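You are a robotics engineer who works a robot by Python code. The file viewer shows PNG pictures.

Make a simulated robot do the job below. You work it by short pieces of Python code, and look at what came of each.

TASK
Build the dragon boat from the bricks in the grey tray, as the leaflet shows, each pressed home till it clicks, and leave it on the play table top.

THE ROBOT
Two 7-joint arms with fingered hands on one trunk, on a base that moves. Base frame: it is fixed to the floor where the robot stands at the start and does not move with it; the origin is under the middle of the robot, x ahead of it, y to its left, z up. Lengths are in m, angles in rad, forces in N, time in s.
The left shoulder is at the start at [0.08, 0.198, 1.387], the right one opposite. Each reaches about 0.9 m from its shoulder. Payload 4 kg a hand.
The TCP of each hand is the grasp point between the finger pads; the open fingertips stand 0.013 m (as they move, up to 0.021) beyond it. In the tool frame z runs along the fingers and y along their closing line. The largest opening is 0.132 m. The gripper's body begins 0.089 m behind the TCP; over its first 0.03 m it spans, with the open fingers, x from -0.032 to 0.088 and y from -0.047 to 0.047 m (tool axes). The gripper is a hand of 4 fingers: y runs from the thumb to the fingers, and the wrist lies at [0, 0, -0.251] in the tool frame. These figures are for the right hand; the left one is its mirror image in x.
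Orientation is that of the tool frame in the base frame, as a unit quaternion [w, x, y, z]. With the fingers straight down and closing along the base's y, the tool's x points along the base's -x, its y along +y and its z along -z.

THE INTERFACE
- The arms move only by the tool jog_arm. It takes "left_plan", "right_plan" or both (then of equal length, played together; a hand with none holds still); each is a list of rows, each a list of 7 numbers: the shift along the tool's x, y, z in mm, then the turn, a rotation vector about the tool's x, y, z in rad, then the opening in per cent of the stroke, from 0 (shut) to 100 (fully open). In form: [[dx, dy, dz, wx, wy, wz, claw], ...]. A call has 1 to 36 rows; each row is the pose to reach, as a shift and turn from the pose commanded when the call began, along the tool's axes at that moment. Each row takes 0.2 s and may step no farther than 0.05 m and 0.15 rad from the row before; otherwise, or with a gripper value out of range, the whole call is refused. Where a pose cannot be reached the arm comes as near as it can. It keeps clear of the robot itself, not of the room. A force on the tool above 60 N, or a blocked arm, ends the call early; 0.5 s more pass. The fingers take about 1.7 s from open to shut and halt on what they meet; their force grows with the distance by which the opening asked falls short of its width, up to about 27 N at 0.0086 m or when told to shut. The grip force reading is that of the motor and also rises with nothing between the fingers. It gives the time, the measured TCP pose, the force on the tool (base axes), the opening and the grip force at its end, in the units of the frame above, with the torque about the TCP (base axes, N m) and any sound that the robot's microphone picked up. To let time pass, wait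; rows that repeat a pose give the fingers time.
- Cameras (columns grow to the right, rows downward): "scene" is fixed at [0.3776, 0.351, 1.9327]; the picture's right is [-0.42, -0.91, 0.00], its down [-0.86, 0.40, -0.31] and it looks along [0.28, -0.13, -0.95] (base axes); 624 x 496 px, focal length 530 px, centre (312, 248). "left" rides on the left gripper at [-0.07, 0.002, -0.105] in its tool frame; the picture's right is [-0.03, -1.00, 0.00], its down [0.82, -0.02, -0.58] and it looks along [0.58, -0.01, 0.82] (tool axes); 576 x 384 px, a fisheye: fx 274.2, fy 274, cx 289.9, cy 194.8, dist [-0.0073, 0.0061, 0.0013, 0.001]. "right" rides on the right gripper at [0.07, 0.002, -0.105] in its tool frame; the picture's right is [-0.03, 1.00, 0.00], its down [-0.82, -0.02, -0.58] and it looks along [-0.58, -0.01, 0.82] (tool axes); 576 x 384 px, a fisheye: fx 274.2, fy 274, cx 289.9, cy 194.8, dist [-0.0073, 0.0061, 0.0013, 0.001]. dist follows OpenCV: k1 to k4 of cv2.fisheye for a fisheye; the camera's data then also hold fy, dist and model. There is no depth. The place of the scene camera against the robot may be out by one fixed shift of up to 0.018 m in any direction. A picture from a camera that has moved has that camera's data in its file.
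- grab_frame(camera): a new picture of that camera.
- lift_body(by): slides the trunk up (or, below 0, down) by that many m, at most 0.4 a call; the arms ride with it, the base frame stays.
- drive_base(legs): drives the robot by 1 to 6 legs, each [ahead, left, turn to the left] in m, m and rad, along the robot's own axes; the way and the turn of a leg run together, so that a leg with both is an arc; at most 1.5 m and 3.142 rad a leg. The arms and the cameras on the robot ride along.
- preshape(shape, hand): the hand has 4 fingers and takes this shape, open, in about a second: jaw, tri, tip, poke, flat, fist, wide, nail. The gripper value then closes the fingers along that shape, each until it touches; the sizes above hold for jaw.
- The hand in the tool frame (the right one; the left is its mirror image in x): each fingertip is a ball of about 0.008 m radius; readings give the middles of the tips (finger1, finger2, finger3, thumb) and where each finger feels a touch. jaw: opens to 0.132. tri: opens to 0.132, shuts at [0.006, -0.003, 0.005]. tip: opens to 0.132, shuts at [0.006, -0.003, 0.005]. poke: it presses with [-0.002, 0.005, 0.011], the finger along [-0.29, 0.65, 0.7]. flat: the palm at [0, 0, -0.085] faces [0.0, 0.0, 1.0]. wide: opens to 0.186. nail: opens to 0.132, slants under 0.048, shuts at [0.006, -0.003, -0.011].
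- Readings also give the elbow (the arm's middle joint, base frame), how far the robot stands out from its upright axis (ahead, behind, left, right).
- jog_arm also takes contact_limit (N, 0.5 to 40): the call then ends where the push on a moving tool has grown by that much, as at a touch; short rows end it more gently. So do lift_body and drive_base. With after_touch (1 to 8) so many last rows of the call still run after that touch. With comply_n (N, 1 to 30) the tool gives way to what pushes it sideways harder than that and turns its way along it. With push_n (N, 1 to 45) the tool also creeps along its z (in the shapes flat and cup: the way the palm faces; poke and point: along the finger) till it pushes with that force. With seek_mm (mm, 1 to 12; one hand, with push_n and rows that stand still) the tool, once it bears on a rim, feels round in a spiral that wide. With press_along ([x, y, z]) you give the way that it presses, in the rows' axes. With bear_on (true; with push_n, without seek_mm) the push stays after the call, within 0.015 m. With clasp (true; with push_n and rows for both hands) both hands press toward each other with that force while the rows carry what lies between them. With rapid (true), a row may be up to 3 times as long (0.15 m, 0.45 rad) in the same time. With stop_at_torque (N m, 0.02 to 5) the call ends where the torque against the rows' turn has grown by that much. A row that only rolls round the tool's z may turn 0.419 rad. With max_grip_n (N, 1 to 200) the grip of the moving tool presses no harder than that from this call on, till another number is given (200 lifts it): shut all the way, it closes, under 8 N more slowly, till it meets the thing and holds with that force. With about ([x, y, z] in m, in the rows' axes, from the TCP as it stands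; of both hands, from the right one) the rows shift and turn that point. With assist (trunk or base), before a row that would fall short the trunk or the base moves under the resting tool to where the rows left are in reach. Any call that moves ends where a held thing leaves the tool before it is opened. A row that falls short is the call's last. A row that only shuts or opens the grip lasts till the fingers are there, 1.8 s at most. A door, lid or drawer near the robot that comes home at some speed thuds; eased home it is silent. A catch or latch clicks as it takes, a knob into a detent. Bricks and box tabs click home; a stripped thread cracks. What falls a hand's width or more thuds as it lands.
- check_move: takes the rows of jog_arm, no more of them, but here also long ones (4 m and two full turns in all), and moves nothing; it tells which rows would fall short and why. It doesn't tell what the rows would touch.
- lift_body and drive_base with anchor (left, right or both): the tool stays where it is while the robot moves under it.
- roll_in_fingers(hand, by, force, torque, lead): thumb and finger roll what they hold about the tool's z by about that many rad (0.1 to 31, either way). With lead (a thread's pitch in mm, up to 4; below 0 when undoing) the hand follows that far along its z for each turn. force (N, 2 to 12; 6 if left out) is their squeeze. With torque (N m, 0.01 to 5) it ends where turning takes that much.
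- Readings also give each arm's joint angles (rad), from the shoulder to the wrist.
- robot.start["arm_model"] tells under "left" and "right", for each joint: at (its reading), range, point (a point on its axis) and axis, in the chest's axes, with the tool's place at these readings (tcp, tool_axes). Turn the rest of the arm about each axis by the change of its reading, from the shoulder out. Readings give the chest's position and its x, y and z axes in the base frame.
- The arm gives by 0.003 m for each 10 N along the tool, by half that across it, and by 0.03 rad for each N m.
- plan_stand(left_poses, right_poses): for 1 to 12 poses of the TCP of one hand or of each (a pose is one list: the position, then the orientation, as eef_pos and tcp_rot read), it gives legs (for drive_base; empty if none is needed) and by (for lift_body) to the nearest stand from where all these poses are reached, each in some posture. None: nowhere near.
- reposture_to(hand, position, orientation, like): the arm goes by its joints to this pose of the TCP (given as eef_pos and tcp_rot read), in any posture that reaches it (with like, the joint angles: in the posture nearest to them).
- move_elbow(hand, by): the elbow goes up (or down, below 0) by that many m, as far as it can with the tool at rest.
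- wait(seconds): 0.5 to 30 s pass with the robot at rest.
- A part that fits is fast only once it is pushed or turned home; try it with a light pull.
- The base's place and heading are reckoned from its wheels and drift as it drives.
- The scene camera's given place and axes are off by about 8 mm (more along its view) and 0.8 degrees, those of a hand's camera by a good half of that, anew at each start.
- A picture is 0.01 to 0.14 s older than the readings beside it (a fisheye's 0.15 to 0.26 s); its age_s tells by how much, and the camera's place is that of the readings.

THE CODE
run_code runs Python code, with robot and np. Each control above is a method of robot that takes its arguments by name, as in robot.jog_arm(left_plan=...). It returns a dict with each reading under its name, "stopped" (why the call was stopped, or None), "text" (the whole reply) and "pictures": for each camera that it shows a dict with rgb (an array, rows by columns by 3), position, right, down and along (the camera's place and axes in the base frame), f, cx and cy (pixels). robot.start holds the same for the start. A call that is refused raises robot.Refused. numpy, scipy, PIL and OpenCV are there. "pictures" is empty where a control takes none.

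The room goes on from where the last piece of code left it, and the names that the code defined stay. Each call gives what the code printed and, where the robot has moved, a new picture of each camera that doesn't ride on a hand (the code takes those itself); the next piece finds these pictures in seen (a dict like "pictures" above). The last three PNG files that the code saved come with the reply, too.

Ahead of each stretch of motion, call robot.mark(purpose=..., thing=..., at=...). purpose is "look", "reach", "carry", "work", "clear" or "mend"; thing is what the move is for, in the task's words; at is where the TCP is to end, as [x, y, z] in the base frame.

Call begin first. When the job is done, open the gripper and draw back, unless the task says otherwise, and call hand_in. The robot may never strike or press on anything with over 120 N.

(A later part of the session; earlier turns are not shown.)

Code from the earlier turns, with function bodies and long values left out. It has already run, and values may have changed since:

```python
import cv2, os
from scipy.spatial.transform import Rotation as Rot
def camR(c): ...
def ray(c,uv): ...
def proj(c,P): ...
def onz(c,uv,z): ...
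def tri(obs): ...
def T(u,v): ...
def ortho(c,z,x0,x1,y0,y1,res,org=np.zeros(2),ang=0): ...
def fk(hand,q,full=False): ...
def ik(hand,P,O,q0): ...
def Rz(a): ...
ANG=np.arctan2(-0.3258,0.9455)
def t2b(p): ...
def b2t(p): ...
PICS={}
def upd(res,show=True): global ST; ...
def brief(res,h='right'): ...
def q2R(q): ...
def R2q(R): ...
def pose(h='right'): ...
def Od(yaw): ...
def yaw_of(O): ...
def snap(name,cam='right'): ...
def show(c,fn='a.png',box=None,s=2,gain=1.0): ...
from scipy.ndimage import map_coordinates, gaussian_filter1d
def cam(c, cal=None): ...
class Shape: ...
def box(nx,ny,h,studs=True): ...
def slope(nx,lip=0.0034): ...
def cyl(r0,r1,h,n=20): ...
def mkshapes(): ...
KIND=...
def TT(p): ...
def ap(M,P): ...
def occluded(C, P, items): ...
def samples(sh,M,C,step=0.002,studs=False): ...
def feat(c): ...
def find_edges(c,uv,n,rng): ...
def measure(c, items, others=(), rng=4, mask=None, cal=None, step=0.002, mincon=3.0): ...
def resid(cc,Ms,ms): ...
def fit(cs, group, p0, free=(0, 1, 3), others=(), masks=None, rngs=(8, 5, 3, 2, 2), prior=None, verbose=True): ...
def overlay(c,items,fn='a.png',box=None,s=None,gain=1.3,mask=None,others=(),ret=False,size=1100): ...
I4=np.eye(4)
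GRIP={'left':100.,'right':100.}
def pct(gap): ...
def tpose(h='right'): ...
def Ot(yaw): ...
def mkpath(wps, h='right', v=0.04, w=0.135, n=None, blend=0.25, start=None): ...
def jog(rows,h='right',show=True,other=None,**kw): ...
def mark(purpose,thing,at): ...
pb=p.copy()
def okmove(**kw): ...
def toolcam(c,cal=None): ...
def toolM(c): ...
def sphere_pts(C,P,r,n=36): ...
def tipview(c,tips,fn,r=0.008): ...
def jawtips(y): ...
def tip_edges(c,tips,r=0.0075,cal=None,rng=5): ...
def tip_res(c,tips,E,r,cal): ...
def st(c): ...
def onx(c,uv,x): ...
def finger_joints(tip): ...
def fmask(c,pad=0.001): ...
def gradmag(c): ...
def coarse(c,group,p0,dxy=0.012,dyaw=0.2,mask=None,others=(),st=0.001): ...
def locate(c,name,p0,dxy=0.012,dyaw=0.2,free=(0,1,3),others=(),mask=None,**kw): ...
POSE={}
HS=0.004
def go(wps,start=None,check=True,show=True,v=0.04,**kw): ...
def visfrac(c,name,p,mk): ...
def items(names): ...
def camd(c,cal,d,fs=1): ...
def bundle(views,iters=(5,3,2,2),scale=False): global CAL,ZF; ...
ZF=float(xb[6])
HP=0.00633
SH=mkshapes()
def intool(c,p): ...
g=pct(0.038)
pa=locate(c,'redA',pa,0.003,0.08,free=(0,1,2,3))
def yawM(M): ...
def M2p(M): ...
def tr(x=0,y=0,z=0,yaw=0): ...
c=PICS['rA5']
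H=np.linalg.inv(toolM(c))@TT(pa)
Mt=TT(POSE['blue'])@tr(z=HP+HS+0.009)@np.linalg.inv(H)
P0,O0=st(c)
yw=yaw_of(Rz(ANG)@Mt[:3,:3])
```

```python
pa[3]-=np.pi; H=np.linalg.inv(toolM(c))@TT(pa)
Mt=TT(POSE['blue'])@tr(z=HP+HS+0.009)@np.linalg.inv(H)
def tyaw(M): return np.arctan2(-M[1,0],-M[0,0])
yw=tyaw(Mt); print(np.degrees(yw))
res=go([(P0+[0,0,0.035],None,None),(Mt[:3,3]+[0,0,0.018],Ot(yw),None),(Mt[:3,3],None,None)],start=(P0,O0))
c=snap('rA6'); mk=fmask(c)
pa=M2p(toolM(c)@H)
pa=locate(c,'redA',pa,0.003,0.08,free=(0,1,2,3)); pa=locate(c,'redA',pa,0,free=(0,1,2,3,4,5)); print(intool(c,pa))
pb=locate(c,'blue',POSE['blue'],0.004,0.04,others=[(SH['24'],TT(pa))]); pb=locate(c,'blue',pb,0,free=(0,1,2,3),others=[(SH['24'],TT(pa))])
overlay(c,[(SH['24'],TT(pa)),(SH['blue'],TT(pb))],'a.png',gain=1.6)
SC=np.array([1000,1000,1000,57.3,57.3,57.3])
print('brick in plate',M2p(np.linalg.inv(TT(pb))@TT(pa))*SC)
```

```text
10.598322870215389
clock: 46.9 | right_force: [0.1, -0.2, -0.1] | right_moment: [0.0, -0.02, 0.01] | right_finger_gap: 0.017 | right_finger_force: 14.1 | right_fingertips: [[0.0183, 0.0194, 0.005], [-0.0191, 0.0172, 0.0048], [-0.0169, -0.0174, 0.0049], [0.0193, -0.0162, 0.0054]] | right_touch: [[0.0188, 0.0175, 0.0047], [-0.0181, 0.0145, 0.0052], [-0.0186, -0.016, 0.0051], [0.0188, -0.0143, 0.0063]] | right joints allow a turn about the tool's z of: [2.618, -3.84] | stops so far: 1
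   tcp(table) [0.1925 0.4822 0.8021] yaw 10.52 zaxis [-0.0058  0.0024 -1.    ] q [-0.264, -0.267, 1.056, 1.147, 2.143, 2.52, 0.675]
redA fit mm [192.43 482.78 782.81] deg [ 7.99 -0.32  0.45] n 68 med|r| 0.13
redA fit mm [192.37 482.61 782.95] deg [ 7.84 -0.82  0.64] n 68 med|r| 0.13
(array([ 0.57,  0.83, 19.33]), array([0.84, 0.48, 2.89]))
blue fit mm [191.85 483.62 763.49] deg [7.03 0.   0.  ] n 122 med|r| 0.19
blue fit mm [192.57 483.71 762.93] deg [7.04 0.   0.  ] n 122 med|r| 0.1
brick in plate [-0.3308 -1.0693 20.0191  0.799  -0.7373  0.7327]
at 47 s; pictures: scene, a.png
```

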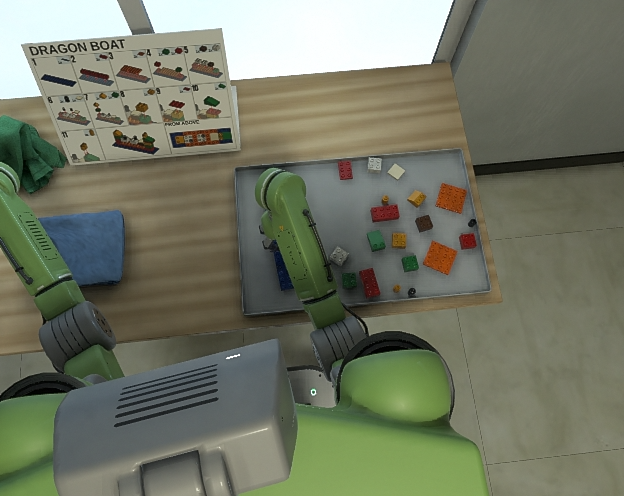

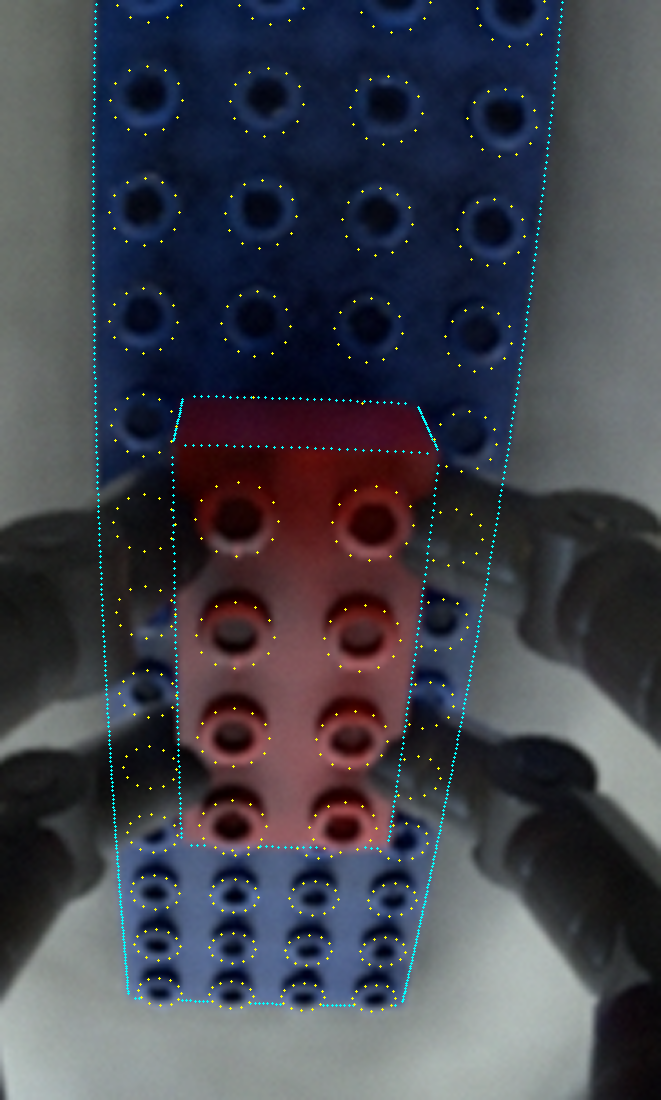

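```python
RH=0.0029; USEH=True
def hole_samples(sh,n=12):
    P=[];D=[]
    for s in sh.studs:
        for a in np.arange(n)*2*np.pi/n:
            P.append(s+[RH*np.cos(a),RH*np.sin(a),HS]);D.append([-np.sin(a),np.cos(a),0])
    return np.array(P).reshape(-1,3),np.array(D).reshape(-1,3)
def find_hole_edges(c,uv,n,rng):
    F=feat(c); ts=np.arange(-rng-1.5,rng+1.51,0.25)
    X=uv[:,None,:]+ts[None,:,None]*n[:,None,:]
    prof=cv2.remap(F,X[...,0].astype(np.float32),X[...,1].astype(np.float32),cv2.INTER_CUBIC).mean(2)
    mag=gaussian_filter1d(prof,2.0,axis=1,order=1)*4
    pk=np.zeros_like(mag,bool); pk[:,1:-1]=(mag[:,1:-1]>=mag[:,:-2])&(mag[:,1:-1]>mag[:,2:]); pk&=(np.abs(ts)<=rng)&(mag>0)
    sc=np.where(pk,mag*np.exp(-0.5*(ts/rng)**2),0); k=np.clip(sc.argmax(1),1,len(ts)-2); I=np.arange(len(uv))
    a,b,cc=mag[I,k-1],mag[I,k],mag[I,k+1]; dl=np.clip(0.5*(a-cc)/np.minimum(a-2*b+cc,-1e-6),-1,1)
    return ts[k]+dl*0.25,np.where(sc[I,k]>0,b,0)
_measure0=measure if 'measure0' not in globals() else measure0
measure0=_measure0
def measure_holes(c,items,others=(),rng=4,mask=None,cal=None):
    cc=cam(c,cal); C=cc['position']; out=[]
    for k,(sh,M) in enumerate(items):
        if not len(sh.studs): continue
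        P,D=hole_samples(sh); W=ap(M,P); ok=~occluded(C,W+[0,0,0.0002],[it for j,it in enumerate(items) if j!=k]+list(others))
        uv=proj(cc,W); t=proj(cc,ap(M,P+D*0.0005))-uv; t/=np.linalg.norm(t,axis=1)[:,None]+1e-9; n=np.stack([-t[:,1],t[:,0]],1)
        ctr=np.repeat(proj(cc,ap(M,sh.studs+[0,0,HS])),12,0); rad=((uv-ctr)*n).sum(1); n*=np.sign(rad)[:,None]
        ok&=(uv[:,0]>5)&(uv[:,0]<570)&(uv[:,1]>4)&(uv[:,1]<379)
        if mask is not None: ok&=~mask[np.clip(uv[:,1].round().astype(int),0,383),np.clip(uv[:,0].round().astype(int),0,575)]
        ok&=np.abs(rad)>2.2
        # keep opposite pairs only
        o2=ok.reshape(-1,12); ok=(o2&np.roll(o2,6,1)).ravel()
        if ok.sum()==0: continue
        d=np.zeros(len(P)); m=np.zeros(len(P)); d[ok],m[ok]=find_hole_edges(c,uv[ok],n[ok],min(rng,2.5))
        d2=d.reshape(-1,12); m2=m.reshape(-1,12); w=np.clip(np.minimum(m2,np.roll(m2,6,1))/4,0,1).ravel(); dd=((d2-np.roll(d2,6,1))/2).ravel()
        HR.append(((d2+np.roll(d2,6,1))/2).ravel()[w>0.5]/np.abs(rad[w>0.5]))
        ok&=w>0.25
        if ok.sum(): out.append((k,P[ok],uv[ok]+n[ok]*dd[ok,None],n[ok],w[ok]*0.7))
    return out
HR=[]; MODE='both'
def measure(c,items,others=(),rng=4,mask=None,cal=None,step=0.002,mincon=3.0):
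    out=[]
    if MODE!='holes': out+=measure0(c,items,others,rng,mask,cal,step,mincon)
    if MODE!='edges' and rng<=3: out+=measure_holes(c,items,others,rng,mask,cal)
    return out
for MODE in('edges','holes','both'):
    print(MODE); HR=[]
    qa=locate(c,'redA',pa,0,free=(0,1,2,3)); qb=locate(c,'blue',pb,0,free=(0,1,2,3),others=[(SH['24'],TT(pa))])
    print('   rel',M2p(np.linalg.inv(TT(qb))@TT(qa))*SC,intool(c,qa), np.median(np.concatenate(HR)) if HR else '')
    locate(PICS['rA4'],'redA',[0.2064,0.3883,0.7623,np.radians(89.4)],0,free=(0,1,2,3))
    locate(PICS['b7'],'blue',POSE['blue0'],0,free=(0,1,2,3))
```

```text
edges
redA fit mm [192.37 482.62 782.94] deg [ 7.84 -0.82  0.64] n 68 med|r| 0.14
blue fit mm [192.56 483.71 762.93] deg [7.04 0.   0.  ] n 122 med|r| 0.09
   rel [-0.3203 -1.063  20.0063  0.8039 -0.7373  0.7327] (array([ 0.56,  0.84, 19.34]), array([0.84, 0.48, 2.88])) 
redA fit mm [206.42 388.3  762.28] deg [89.41  0.    0.  ] n 118 med|r| 0.14
blue fit mm [192.35 496.18 764.4 ] deg [2.04 0.   0.  ] n 204 med|r| 0.09
holes
redA fit mm [192.35 482.54 783.28] deg [ 7.84 -0.82  0.64] n 48 med|r| 0.13
blue fit mm [191.65 483.62 764.06] deg [7.06 0.   0.  ] n 306 med|r| 0.13
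   rel [ 0.5595 -1.1625 19.219   0.7767 -0.7369  0.733 ] (array([ 0.61,  0.77, 18.99]), array([0.84, 0.48, 2.88])) -0.10051639049839872
redA fit mm [206.72 389.16 763.99] deg [89.27  0.    0.  ] n 96 med|r| 0.16
blue fit mm [189.87 496.18 760.95] deg [2.04 0.   0.  ] n 186 med|r| 0.23
both
redA fit mm [192.35 482.58 783.13] deg [ 7.79 -0.82  0.64] n 115 med|r| 0.16
blue fit mm [191.73 483.63 763.79] deg [7.04 0.   0.  ] n 427 med|r| 0.19
   rel [ 0.4809 -1.1155 19.3419  0.7465 -0.7372  0.7327] (array([ 0.6 ,  0.8 , 19.15]), array([0.84, 0.48, 2.94])) -0.10017365057688382
redA fit mm [206.49 388.35 762.51] deg [89.44  0.    0.  ] n 211 med|r| 0.24
blue fit mm [188.06 496.04 764.38] deg [2.05 0.   0.  ] n 272 med|r| 0.14
at 47 s; pictures: none, as the robot has not moved
```

```python
RH=0.0027
def coarse(c,group,p0,dxy=0.012,dyaw=0.2,mask=None,others=(),st=None):
    st=st or (0.001 if dxy>0.005 else 0.0005)
    cc=cam(c); C=cc['position']; gx,gy=gradmag(c); p0=np.array(list(p0)+[0]*(6-len(p0)),float); best=(-1e9,None)
    if mask is not None: gx=gx*~mask[...,None]; gy=gy*~mask[...,None]
    g=np.arange(-dxy,dxy+1e-9,st); DX,DY=[a.ravel() for a in np.meshgrid(g,g)]; sy=0.04 if dyaw>0.1 else 0.02
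    for yw in np.arange(-round(dyaw/sy),round(dyaw/sy)+1)*sy:
        p=p0.copy(); p[3]+=yw; M=TT(p); its=[(s,M@L) for s,L in group]; Ws=[];Ds=[];Hs=[]
        for j,(sh,Mk) in enumerate(its):
            P,D,K=samples(sh,Mk,C,0.004); Wp=ap(Mk,P); ok=~occluded(C,Wp,its+list(others)); Ws.append(Wp[ok]); Ds.append((D@Mk[:3,:3].T)[ok]); Hs.append(np.zeros(ok.sum()))
            if len(sh.studs):
                P,D=hole_samples(sh,6); Wp=ap(Mk,P); ok=~occluded(C,Wp+[0,0,0.0002],its[:j]+its[j+1:]+list(others))&(np.linalg.norm(Wp-C,axis=1)<0.22)
                Ws.append(Wp[ok]); Ds.append((D@Mk[:3,:3].T)[ok]); Hs.append(np.ones(ok.sum()))
        Wp=np.vstack(Ws);D=np.vstack(Ds);Hh=np.concatenate(Hs)>0; t=proj(cc,Wp+D*0.0005)-proj(cc,Wp); t/=np.linalg.norm(t,axis=1)[:,None]+1e-9
        uv=proj(cc,(Wp[None]+np.stack([DX,DY,0*DX],1)[:,None]).reshape(-1,3)).reshape(len(DX),-1,2).astype(np.float32)
        a=cv2.remap(gx,uv[...,0],uv[...,1],cv2.INTER_LINEAR); b=cv2.remap(gy,uv[...,0],uv[...,1],cv2.INTER_LINEAR)
        gn=-a*t[None,:,1,None]+b*t[None,:,0,None]; lum=gn.mean(2); m=np.sqrt(lum**2+2*((gn-lum[...,None])**2).sum(2))
        s1=np.sqrt(np.minimum(m,12)); s2=np.sign(lum)*np.sqrt(np.minimum(np.abs(lum),8))*0.8
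        sc=np.where(Hh,s2,s1).sum(1)/len(Hh); k=sc.argmax()
        if sc[k]>best[0]: p[0]+=DX[k];p[1]+=DY[k]; best=(sc[k],p)
    return best[1]
print(POSE['blue0'])
for n in('d1','b0','b3','b7'):
    q=locate(PICS[n],'blue',POSE['blue0'],0.005,0); q=locate(PICS[n],'blue',q,0,free=(0,1,2,3)); print('   ',intool(PICS[n],q))
overlay(PICS['b7'],[(SH['blue'],TT(q))],'a.png',gain=1.6)
qa=locate(c,'redA',pa,0.002,0,free=(0,1,2,3)); qb=locate(c,'blue',pb,0.003,0,free=(0,1,2,3),others=[(SH['24'],TT(pa))])
print('   rel',M2p(np.linalg.inv(TT(qb))@TT(qa))*SC,intool(c,qa))
```

```text
[0.1903 0.4966 0.7635 0.0316 0.     0.    ]
blue fit mm [189.91 496.14 763.49] deg [1.79 0.   0.  ] n 706 med|r| 0.26
blue fit mm [189.33 495.99 764.6 ] deg [1.8 0.  0. ] n 705 med|r| 0.23
    (array([-91.39,  30.59, 117.97]), array([ 0.05, -0.21, -0.17]))
blue fit mm [191.49 497.84 763.49] deg [1.82 0.   0.  ] n 740 med|r| 0.47
blue fit mm [191.   497.7  766.18] deg [1.85 0.   0.  ] n 864 med|r| 0.17
    (array([-42.3 ,  13.63,  81.55]), array([-0.02,  0.01, -0.33]))
blue fit mm [192.14 496.96 763.49] deg [1.77 0.   0.  ] n 767 med|r| 0.39
blue fit mm [191.56 496.97 764.65] deg [1.76 0.   0.  ] n 767 med|r| 0.14
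    (array([ 3.  , -2.97, 39.16]), array([-0.06, -0.1 , -0.28]))
blue fit mm [193.39 496.27 763.49] deg [2.02 0.   0.  ] n 748 med|r| 0.48
blue fit mm [192.8  496.24 764.59] deg [2.04 0.   0.  ] n 748 med|r| 0.13
    (array([ 1.15, -0.12, 14.13]), array([ 0.13,  0.01, -0.99]))
redA fit mm [192.35 482.58 783.12] deg [ 7.78 -0.82  0.64] n 115 med|r| 0.14
blue fit mm [191.74 483.62 763.73] deg [7.04 0.   0.  ] n 416 med|r| 0.2
   rel [ 0.4817 -1.1139 19.3959  0.7381 -0.7372  0.7327] (array([ 0.59,  0.8 , 19.15]), array([0.84, 0.48, 2.95]))
at 47 s; pictures: a.png
```

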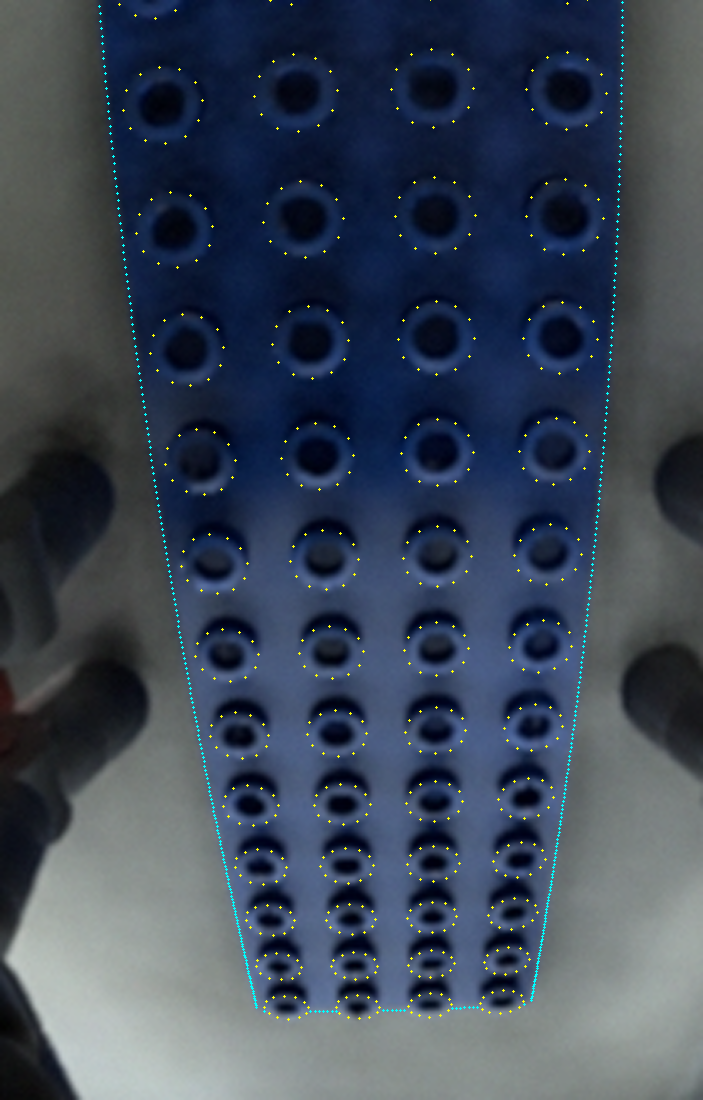

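```python
def level(p): q=np.array(p,float).copy(); q[4:]=0; return q
def align_rows(c,Mpart,Mgoal,n=2):
    # rigid shift and yaw that brings the held part to the goal
    Mt=toolM(c); dy=(yawM(Mgoal)-yawM(Mpart)+np.pi)%(2*np.pi)-np.pi
    P=Mgoal[:3,3]+Rz(dy)@(Mt[:3,3]-Mpart[:3,3]); O=Rz(dy)@Mt[:3,:3]
    return mkpath([(P,O,None)],start=st(c),n=n),P
rows,P=align_rows(c,TT(qa),TT(qb)@tr(z=HP+HS+0.001),3); print(np.array(rows))
res=jog(rows)
c=snap('rA7'); H=np.linalg.inv(toolM(PICS['rA6']))@TT(qa)
qa=locate(c,'redA',M2p(toolM(c)@H),0.002,0,free=(0,1,2,3)); qb=locate(c,'blue',qb,0.003,0,free=(0,1,2,3),others=[(SH['24'],TT(qa))])
print('   rel',M2p(np.linalg.inv(TT(qb))@TT(qa))*SC,intool(c,qa))
overlay(c,[(SH['24'],TT(qa)),(SH['blue'],TT(qb))],'a.png',gain=1.6)
```

```text
[[ 0.0939  0.2744  1.9878 -0.     -0.      0.0032  0.    ]
 [ 0.3038  0.8883  6.4348 -0.     -0.      0.0102  0.    ]
 [ 0.3811  1.1142  8.0706 -0.0001 -0.      0.0128  0.    ]]
clock: 47.7 | right_force: [-0.2, -0.1, -0.2] | right_moment: [-0.01, 0.0, 0.0] | right_finger_gap: 0.017 | right_finger_force: 13.8 | right_fingertips: [[0.0179, 0.0199, 0.0066], [-0.018, 0.0169, 0.0054], [-0.0182, -0.0195, 0.0045], [0.0187, -0.0156, 0.0057]] | right joints allow a turn about the tool's z of: [2.618, -4.014] | stops so far: 1
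   tcp(table) [0.191  0.481  0.7945] yaw 10.41 zaxis [-0.0058  0.0024 -1.    ] q [-0.265, -0.258, 1.021, 1.159, 2.166, 2.492, 0.702]
redA fit mm [191.33 481.76 773.52] deg [ 7.63 -0.93  0.64] n 125 med|r| 0.13
blue fit mm [191.1  481.56 761.77] deg [7.11 0.   0.  ] n 436 med|r| 0.18
   rel [ 0.2562  0.1615 11.7514  0.5238 -0.8436  0.7548] (array([ 0.51,  0.83, 19.23]), array([0.84, 0.48, 2.98]))
at 48 s; pictures: scene, a.png
```

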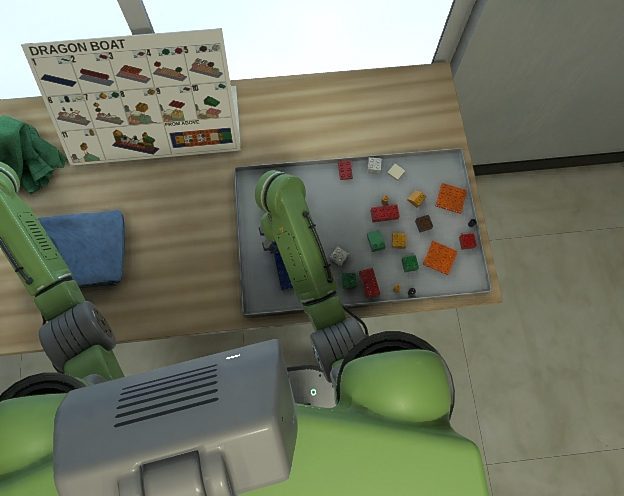

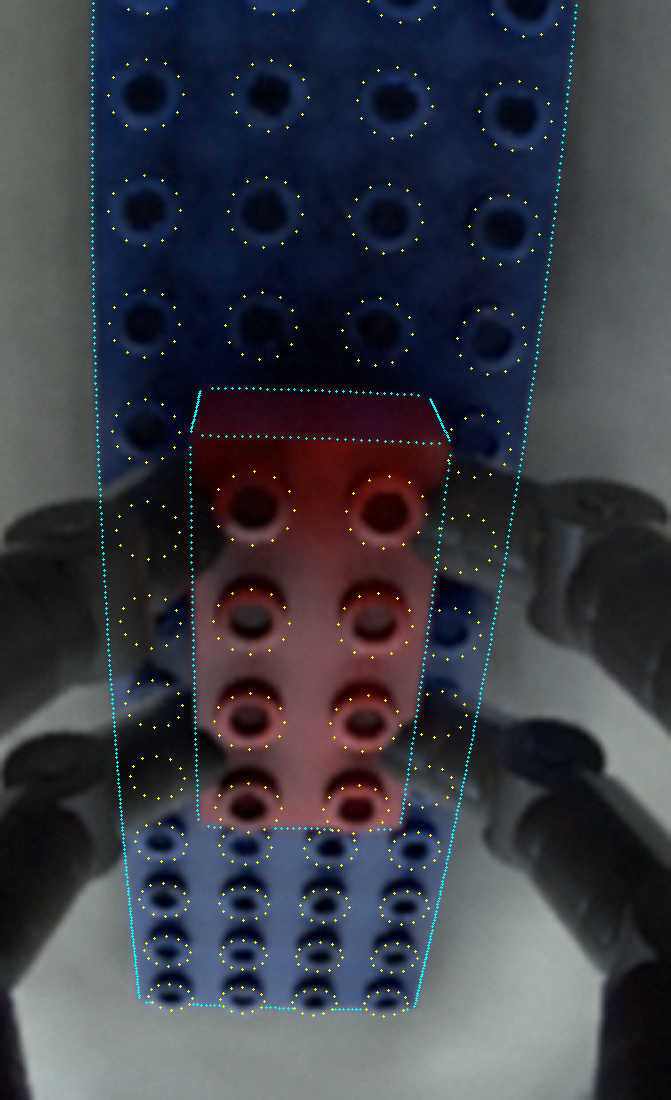

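```python
mark('work','red 2x4 brick',st(c)[0]-[0,0,0.005])
res=jog([[0.2,-0.1,1,0,0,0.007,0]]*8,push_n=20)
c=snap('rA8')
qa=locate(c,'redA',M2p(toolM(c)@H),0.002,0.04,free=(0,1,2,3)); qb=locate(c,'blue',qb,0.003,0.02,free=(0,1,2,3),others=[(SH['24'],TT(qa))])
print('   rel',M2p(np.linalg.inv(TT(qb))@TT(qa))*SC,intool(c,qa))
overlay(c,[(SH['24'],TT(qa)),(SH['blue'],TT(qb))],'a.png',gain=1.6)
```

```text
clock: 49.6 | right_force: [0.8, 0.9, 12.3] | right_mean force: [-1.58, 0.43, 14.63] | right_moment: [0.02, 0.06, 0.0] | right_finger_gap: 0.0182 | right_finger_force: 14.1 | right_fingertips: [[0.0175, 0.0191, 0.0055], [-0.0189, 0.0169, 0.0056], [-0.0183, -0.0185, 0.0043], [0.0194, -0.0165, 0.0052]] | right joints allow a turn about the tool's z of: [2.443, -4.014] | stops so far: 1
   tcp(table) [0.1926 0.4844 0.7865] yaw 9.61 zaxis [ 0.0023  0.0038 -1.    ] q [-0.264, -0.239, 0.972, 1.176, 2.203, 2.449, 0.747]
redA fit mm [192.15 483.93 766.22] deg [ 5.5  -0.54  0.25] n 61 med|r| 0.39
blue fit mm [191.91 484.63 764.25] deg [6.94 0.   0.  ] n 431 med|r| 0.18
   rel [ 0.1554 -0.7319  1.9769 -1.4479 -0.507   0.3163] (array([ 1.68,  0.26, 19.76]), array([0.85, 0.47, 4.31]))
at 50 s; pictures: scene, a.png
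```

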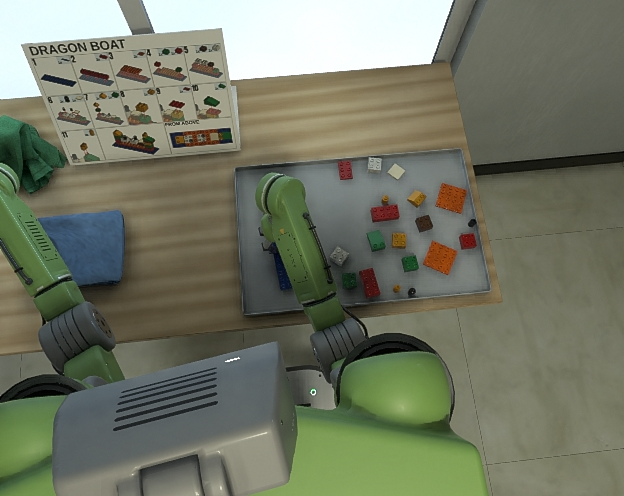

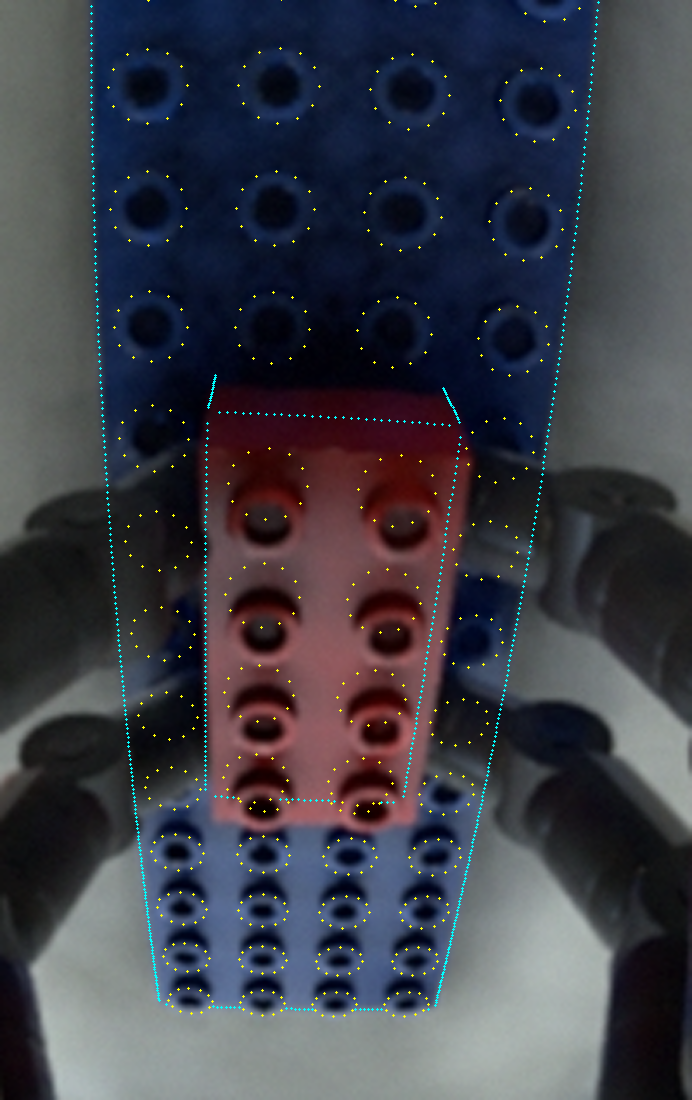

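```python
print(res['text'][-400:])
for z0 in(HP,HP+0.002,HP+0.004):
    qa=locate(c,'redA',M2p(TT(qb)@tr(z=z0)),0.002,0.04,free=(0,1,2,3)); qa=locate(c,'redA',qa,0,free=(0,1,2,3,4,5))
    print('   rel',M2p(np.linalg.inv(TT(qb))@TT(qa))*SC,intool(c,qa))
overlay(c,[(SH['24'],TT(qa)),(SH['blue'],TT(qb))],'a.png',gain=1.8,box=(220,80,380,260))
```

```text
.203, 2.449, 0.747]
right_elbow: [0.4627, 0.2599, 0.9732]
right joints allow a turn about the tool's z of: [2.443, -4.014]
trunk travel left (down, up): [-0.644, 0.196]
robot x, y, heading: [0.3491, 0.4727, -0.308]
stands out: [0.585, 0.275, 0.589, 0.279]
chest position: [0.3503, 0.4759, 1.2345]
chest axes: [[0.953, -0.3029, -0.0006], [0.3029, 0.953, -0.0012], [0.0009, 0.001, 1.0]]
stops so far: 1
redA fit mm [192.59 484.81 772.14] deg [6.88 0.   0.  ] n 92 med|r| 0.34
redA fit mm [191.57 484.7  773.27] deg [ 6.95 -0.43  4.23] n 107 med|r| 0.11
   rel [-0.3277  0.1017  9.0185  0.0066  0.0874  4.2529] (array([ 2.1 ,  1.16, 12.73]), array([0.15, 4.4 , 2.87]))
redA fit mm [192.59 484.81 772.13] deg [6.88 0.   0.  ] n 92 med|r| 0.34
redA fit mm [191.57 484.7  773.27] deg [ 6.95 -0.42  4.23] n 107 med|r| 0.12
   rel [-0.327   0.1055  9.0201  0.0082  0.0991  4.2522] (array([ 2.1 ,  1.16, 12.72]), array([0.14, 4.4 , 2.87]))
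redA fit mm [192.23 484.49 775.03] deg [6.29 0.   0.  ] n 84 med|r| 0.35
redA fit mm [191.58 484.68 773.24] deg [ 6.93 -0.47  4.25] n 109 med|r| 0.11
   rel [-0.3218  0.0835  8.9973 -0.0125  0.0494  4.2725] (array([ 2.09,  1.14, 12.75]), array([0.19, 4.42, 2.89]))
at 50 s; pictures: a.png
```

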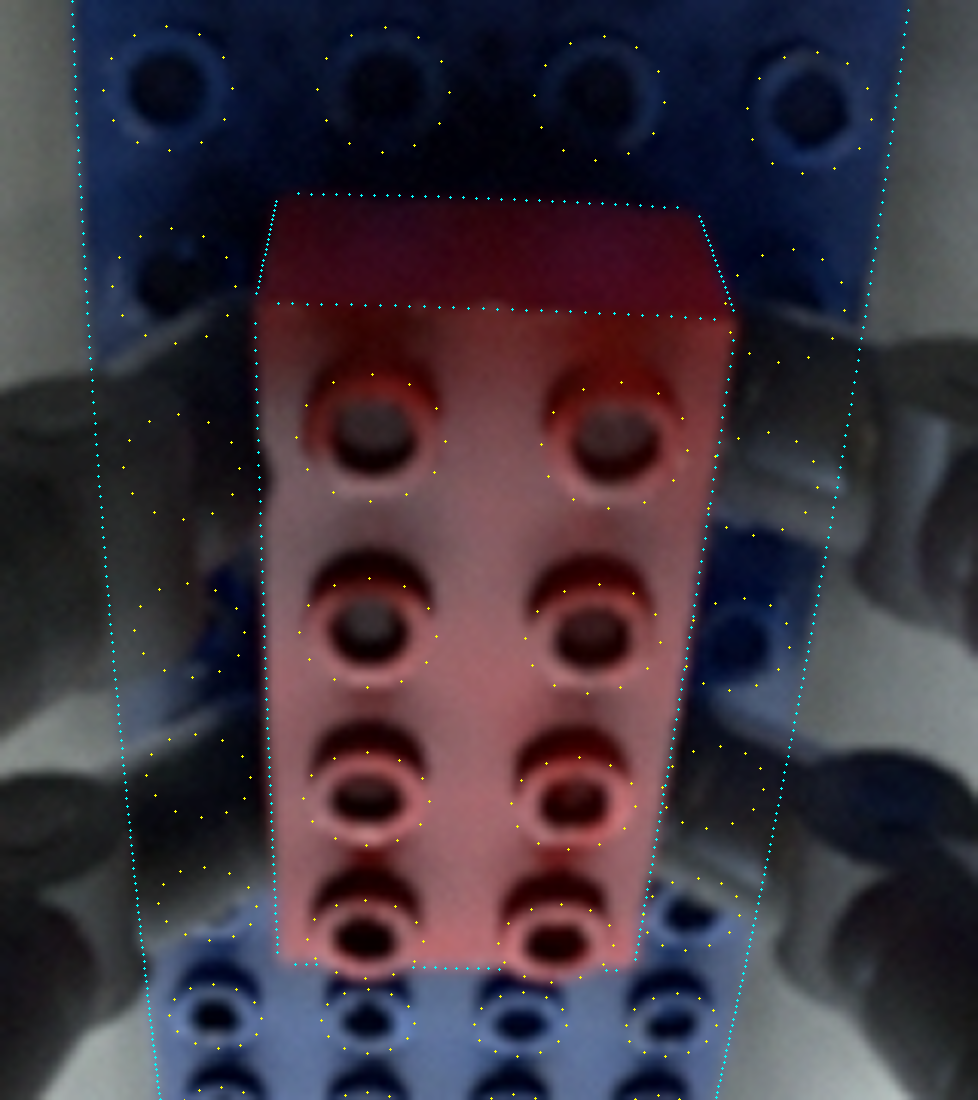

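```python
def rel_check(c,name,Mgoal,base=None):
    q=locate(c,name,M2p(Mgoal@tr(z=0.001)),0.002,0.02,free=(0,1,2,3),verbose=False); q=locate(c,name,q,0,free=(0,1,2,3,4,5),verbose=False)
    r=M2p(np.linalg.inv(Mgoal)@TT(q))*SC; print('off goal (mm,deg)',r.round(2)); return q
rows=[[0,0,-4,0,0,0,pct(0.024)],[0,0,-7,0,0,0,pct(0.034)],[0,0,-13,0,0,0,pct(0.036)],[1,0,-26,0,0,0.02,pct(0.036)],[2,0.5,-35,0,0,0.045,pct(0.036)],[2,0.5,-35,0,0,0.045,pct(0.002)]]
res=jog(rows)
c=snap('rA9'); qb=locate(c,'blue',qb,0.003,0.02,free=(0,1,2,3),others=[(SH['24'],TT(qa))]); qa=rel_check(c,'redA',TT(qb)@tr(z=HP)); print(intool(c,qa))
overlay(c,[(SH['24'],TT(qa)),(SH['blue'],TT(qb))],'a.png',gain=1.8,box=(180,50,420,280))
```

```text
clock: 52.9 | right_force: [-0.1, 0.4, -0.4] | right_moment: [-0.01, 0.0, -0.01] | right_finger_gap: 0.0 | right_finger_force: 14.0 | right_fingertips: [[0.0183, 0.005, 0.0051], [-0.018, 0.0048, 0.0045], [-0.0182, -0.0043, 0.0052], [0.0189, -0.0058, 0.0053]] | right joints allow a turn about the tool's z of: [2.443, -4.014] | stops so far: 1
   tcp(table) [0.1895 0.482  0.8109] yaw 7.19 zaxis [ 0.0002  0.002  -1.    ] q [-0.267, -0.284, 1.082, 1.164, 2.107, 2.567, 0.698]
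blue fit mm [190.73 483.87 763.61] deg [6.92 0.   0.  ] n 332 med|r| 0.17
redA redA off goal (mm,deg) [ 0.    0.06  3.89 -0.11  0.51 -0.19]
(array([-2.29,  2.06, 37.89]), array([-0.51, -0.27,  0.59]))
at 53 s; pictures: scene, a.png
```

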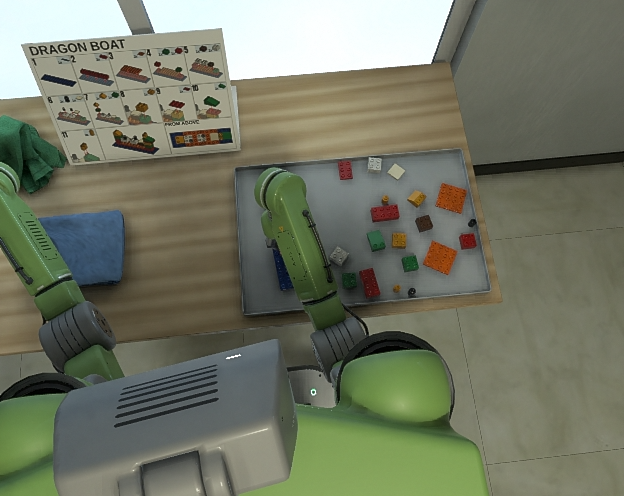

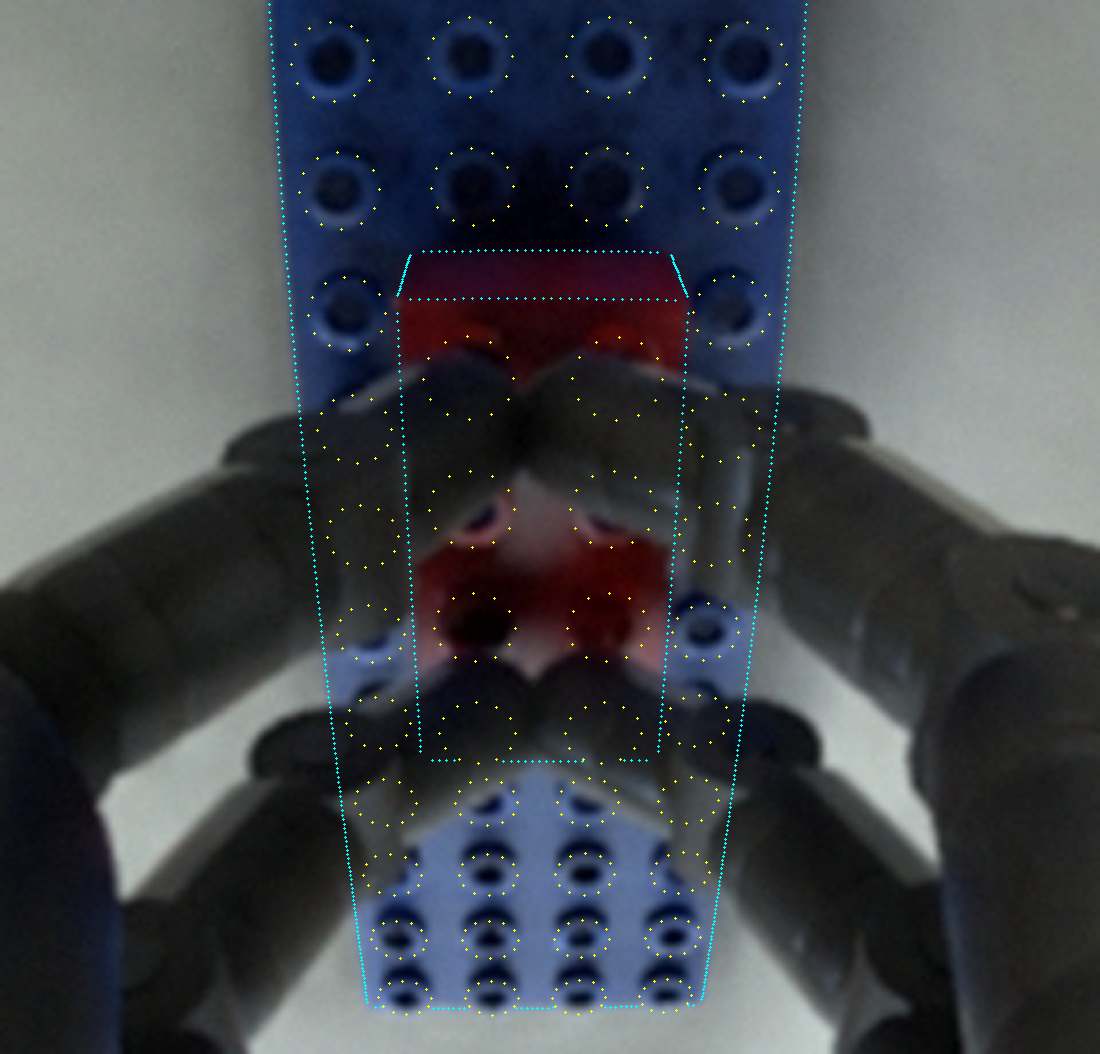

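```python
g=GRIP['right']
res=jog([[-1.2,1,-1,0,0,0.004,g],[-2.3,2,-0.5,0,0,0.008,g]],show=False)
res=jog([[0,0,0,0,0,0,g]]*7,push_n=30)
c=snap('rA10'); qb=locate(c,'blue',qb,0.003,0.02,free=(0,1,2,3),others=[(SH['24'],TT(qa))]); qa=rel_check(c,'redA',TT(qb)@tr(z=HP)); print(intool(c,qa))
overlay(c,[(SH['24'],TT(qa)),(SH['blue'],TT(qb))],'a.png',gain=1.8,box=(180,50,420,280))
```

```text
clock: 55.3 | right_force: [-3.6, 2.0, 31.4] | right_mean force: [-1.16, 1.81, 18.61] | right_moment: [-0.14, 0.02, 0.06] | right_finger_gap: 0.0 | right_finger_force: 5.0 | right_fingertips: [[0.0182, -0.001, 0.0017], [-0.0178, -0.0005, 0.0019], [-0.0186, -0.0056, 0.0064], [0.0182, -0.0085, 0.0063]] | right joints allow a turn about the tool's z of: [2.443, -4.014] | heard: click | stops so far: 1
   tcp(table) [0.1926 0.4872 0.8038] yaw 6.61 zaxis [ 0.0137 -0.0035 -0.9999] q [-0.274, -0.246, 1.012, 1.183, 2.145, 2.515, 0.754]
blue fit mm [192.76 479.98 764.32] deg [9.36 0.   0.  ] n 372 med|r| 0.15
redA redA off goal (mm,deg) [ 0.12  0.24 -0.25 -0.14  0.98 -0.02]
(array([ 2.42, -7.13, 34.01]), array([-0.99,  0.84, -2.33]))
at 55 s; pictures: scene, a.png
```

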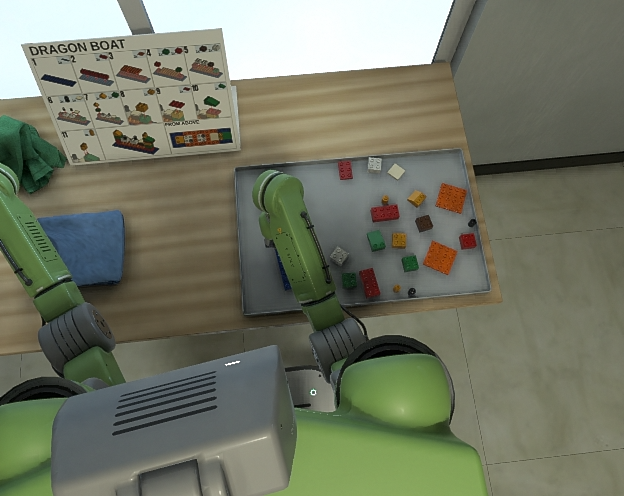

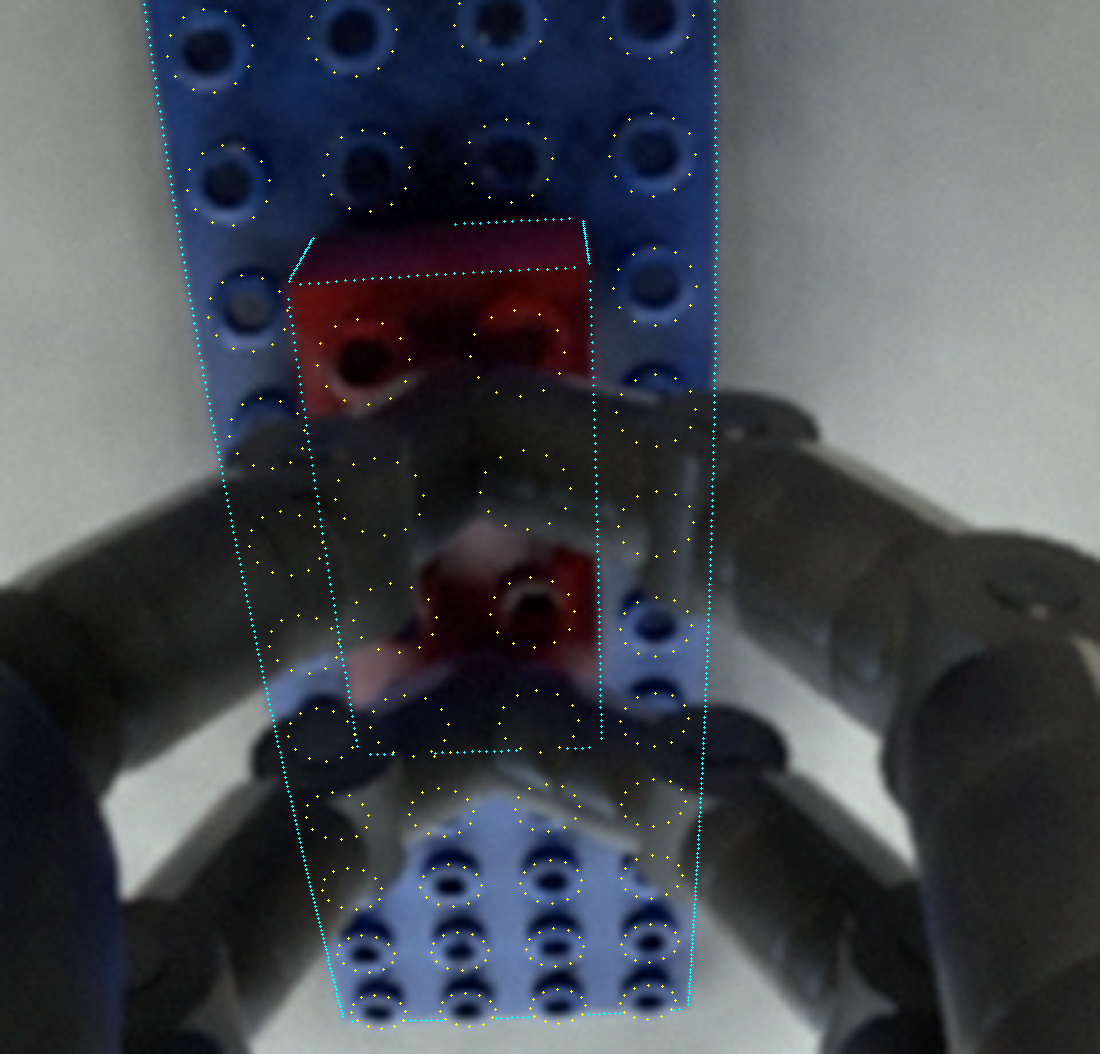

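```python
POSE['blue']=qb.copy()
mark('reach','blue base plate, by its red brick',(TT(qb)@tr(z=HP+0.02))[:3,3])
g=pct(0.042)
res=jog([[0,0,-8,0,0,0,GRIP['right']],[0,-1,-15,0,0,-0.01,pct(0.01)],[1,-4,-17,0,0,-0.03,g],[1,-5,-17,0,0,-0.04,g]])
c=snap('rA11')
BOAT={'blue':I4.copy(),'redA':tr(z=HP)}
def group(): return [(SH[KIND[k]],M) for k,M in BOAT.items()]
def locate_boat(c,p0,dxy=0.003,dyaw=0.02,free=(0,1,2,3),others=(),mask=None,verbose=True):
    mk=fmask(c) if mask is None else mask
    q=coarse(c,group(),p0,dxy,dyaw,mask=mk,others=others) if dxy>0 else p0
    if verbose: print('boat',end=' ')
    return fit(c,group(),q,free=free,rngs=(3,2,2),masks=mk,others=others,verbose=verbose)
def boat_items(p): return [(s,TT(p)@M) for s,M in group()]
qb=locate_boat(c,qb,0.004,0.02); print(intool(c,M2p(TT(qb)@BOAT['redA'])))
overlay(c,boat_items(qb),'a.png',gain=1.8,box=(180,50,420,280))
```

```text
clock: 56.6 | right_force: [0.1, 0.0, 0.7] | right_moment: [-0.04, 0.03, -0.02] | right_finger_gap: 0.0446 | right_finger_force: 0.1 | right_fingertips: [[0.0186, 0.0294, 0.0049], [-0.0185, 0.0287, 0.0042], [-0.0179, -0.0324, 0.0048], [0.0182, -0.0302, 0.0046]] | right_touch: [-, -, [-0.023, -0.0329, 0.0132], -] | right joints allow a turn about the tool's z of: [2.618, -3.84] | stops so far: 1
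   tcp(table) [0.1911 0.4791 0.806 ] yaw 8.8 zaxis [ 0.0004  0.004  -1.    ] q [-0.258, -0.271, 1.054, 1.166, 2.124, 2.545, 0.681]
boat fit mm [196.01 481.35 762.97] deg [10.6  0.   0. ] n 145 med|r| 0.55
(array([-4.67,  1.72, 36.23]), array([ 0.05, -0.06, -1.58]))
at 57 s; pictures: scene, a.png
```

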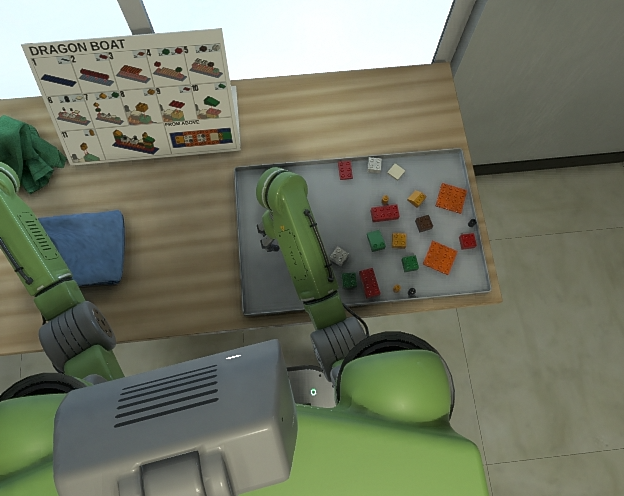

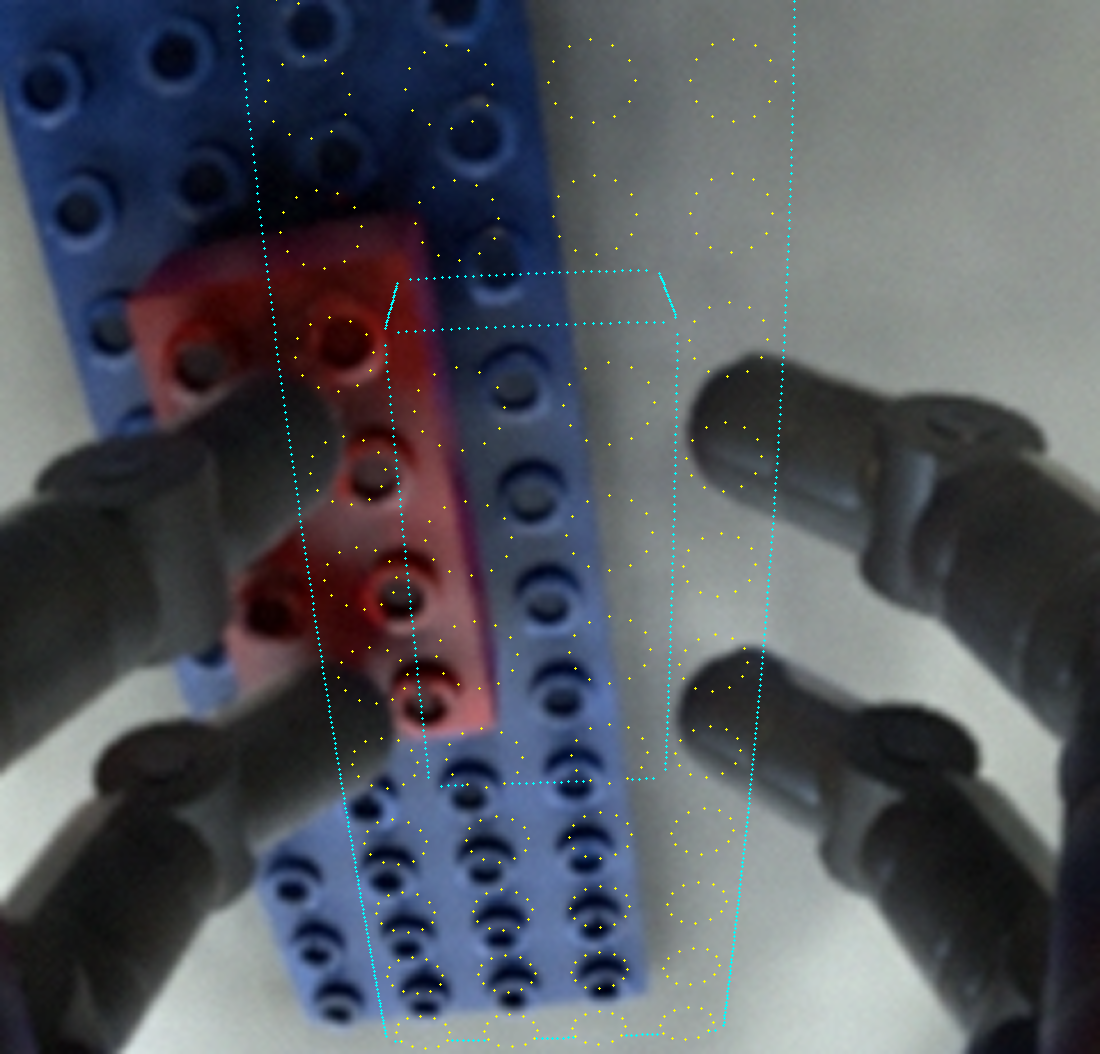

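```python
qb=locate_boat(c,qb+[-0.004,-0.024,0.001,0.03,0,0],0.008,0.12); print(intool(c,M2p(TT(qb)@BOAT['redA'])))
overlay(c,boat_items(qb),'a.png',gain=1.8,box=(150,20,420,280),size=700)
P0,O0=st(c); Pb=(TT(qb)@BOAT['redA'])[:3,3]; print(P0,Pb)
```

```text
boat fit mm [193.24 455.42 763.14] deg [16.24  0.    0.  ] n 749 med|r| 0.16
(array([  2.13, -23.46,  36.04]), array([ 0.06, -0.06, -7.23]))
[0.1917 0.4789 0.8055] [0.1932 0.4554 0.7695]
at 57 s; pictures: a.png
```

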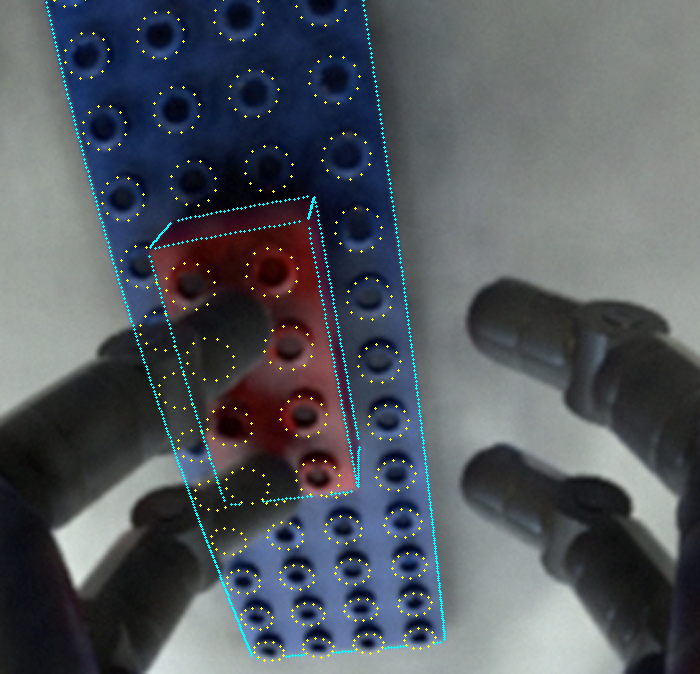

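```python
mark('mend','blue base plate, by its red brick',Pb+[0,0,0.0195])
g=pct(0.040); GRIP['right']=pct(0.042)
rows=mkpath([(P0+[0,0,0.012],None,None),(Pb+[0,0,0.047],Ot(qb[3]),g),(Pb+[0,0,0.0195],None,None)],start=(P0,O0),v=0.014)
print(len(rows)); res=jog(rows)
c=snap('rA12'); qb=locate_boat(c,qb,0.003,0.02); print(intool(c,M2p(TT(qb)@BOAT['redA'])))
show(PICS['d0'],'a.png',box=(340,240,430,345),s=10,gain=1.1)
```

```text
6
clock: 58.3 | right_force: [0.4, -0.4, -0.2] | right_moment: [0.02, -0.02, 0.04] | right_finger_gap: 0.0398 | right_finger_force: 0.1 | right_fingertips: [[0.0169, 0.0275, 0.0045], [-0.0187, 0.0273, 0.0048], [-0.0178, -0.0283, 0.0048], [0.0189, -0.0281, 0.0052]] | right joints allow a turn about the tool's z of: [2.793, -3.84] | stops so far: 1
   tcp(table) [0.1919 0.4544 0.7912] yaw 16.03 zaxis [ 0.  0. -1.] q [-0.199, -0.295, 1.033, 1.176, 2.18, 2.471, 0.55]
boat fit mm [195.08 452.95 763.97] deg [16.17  0.    0.  ] n 714 med|r| 0.16
(array([-0.99, -2.25, 19.8 ]), array([ 0.09, -0.17,  0.11]))
at 58 s; pictures: scene, a.png
```

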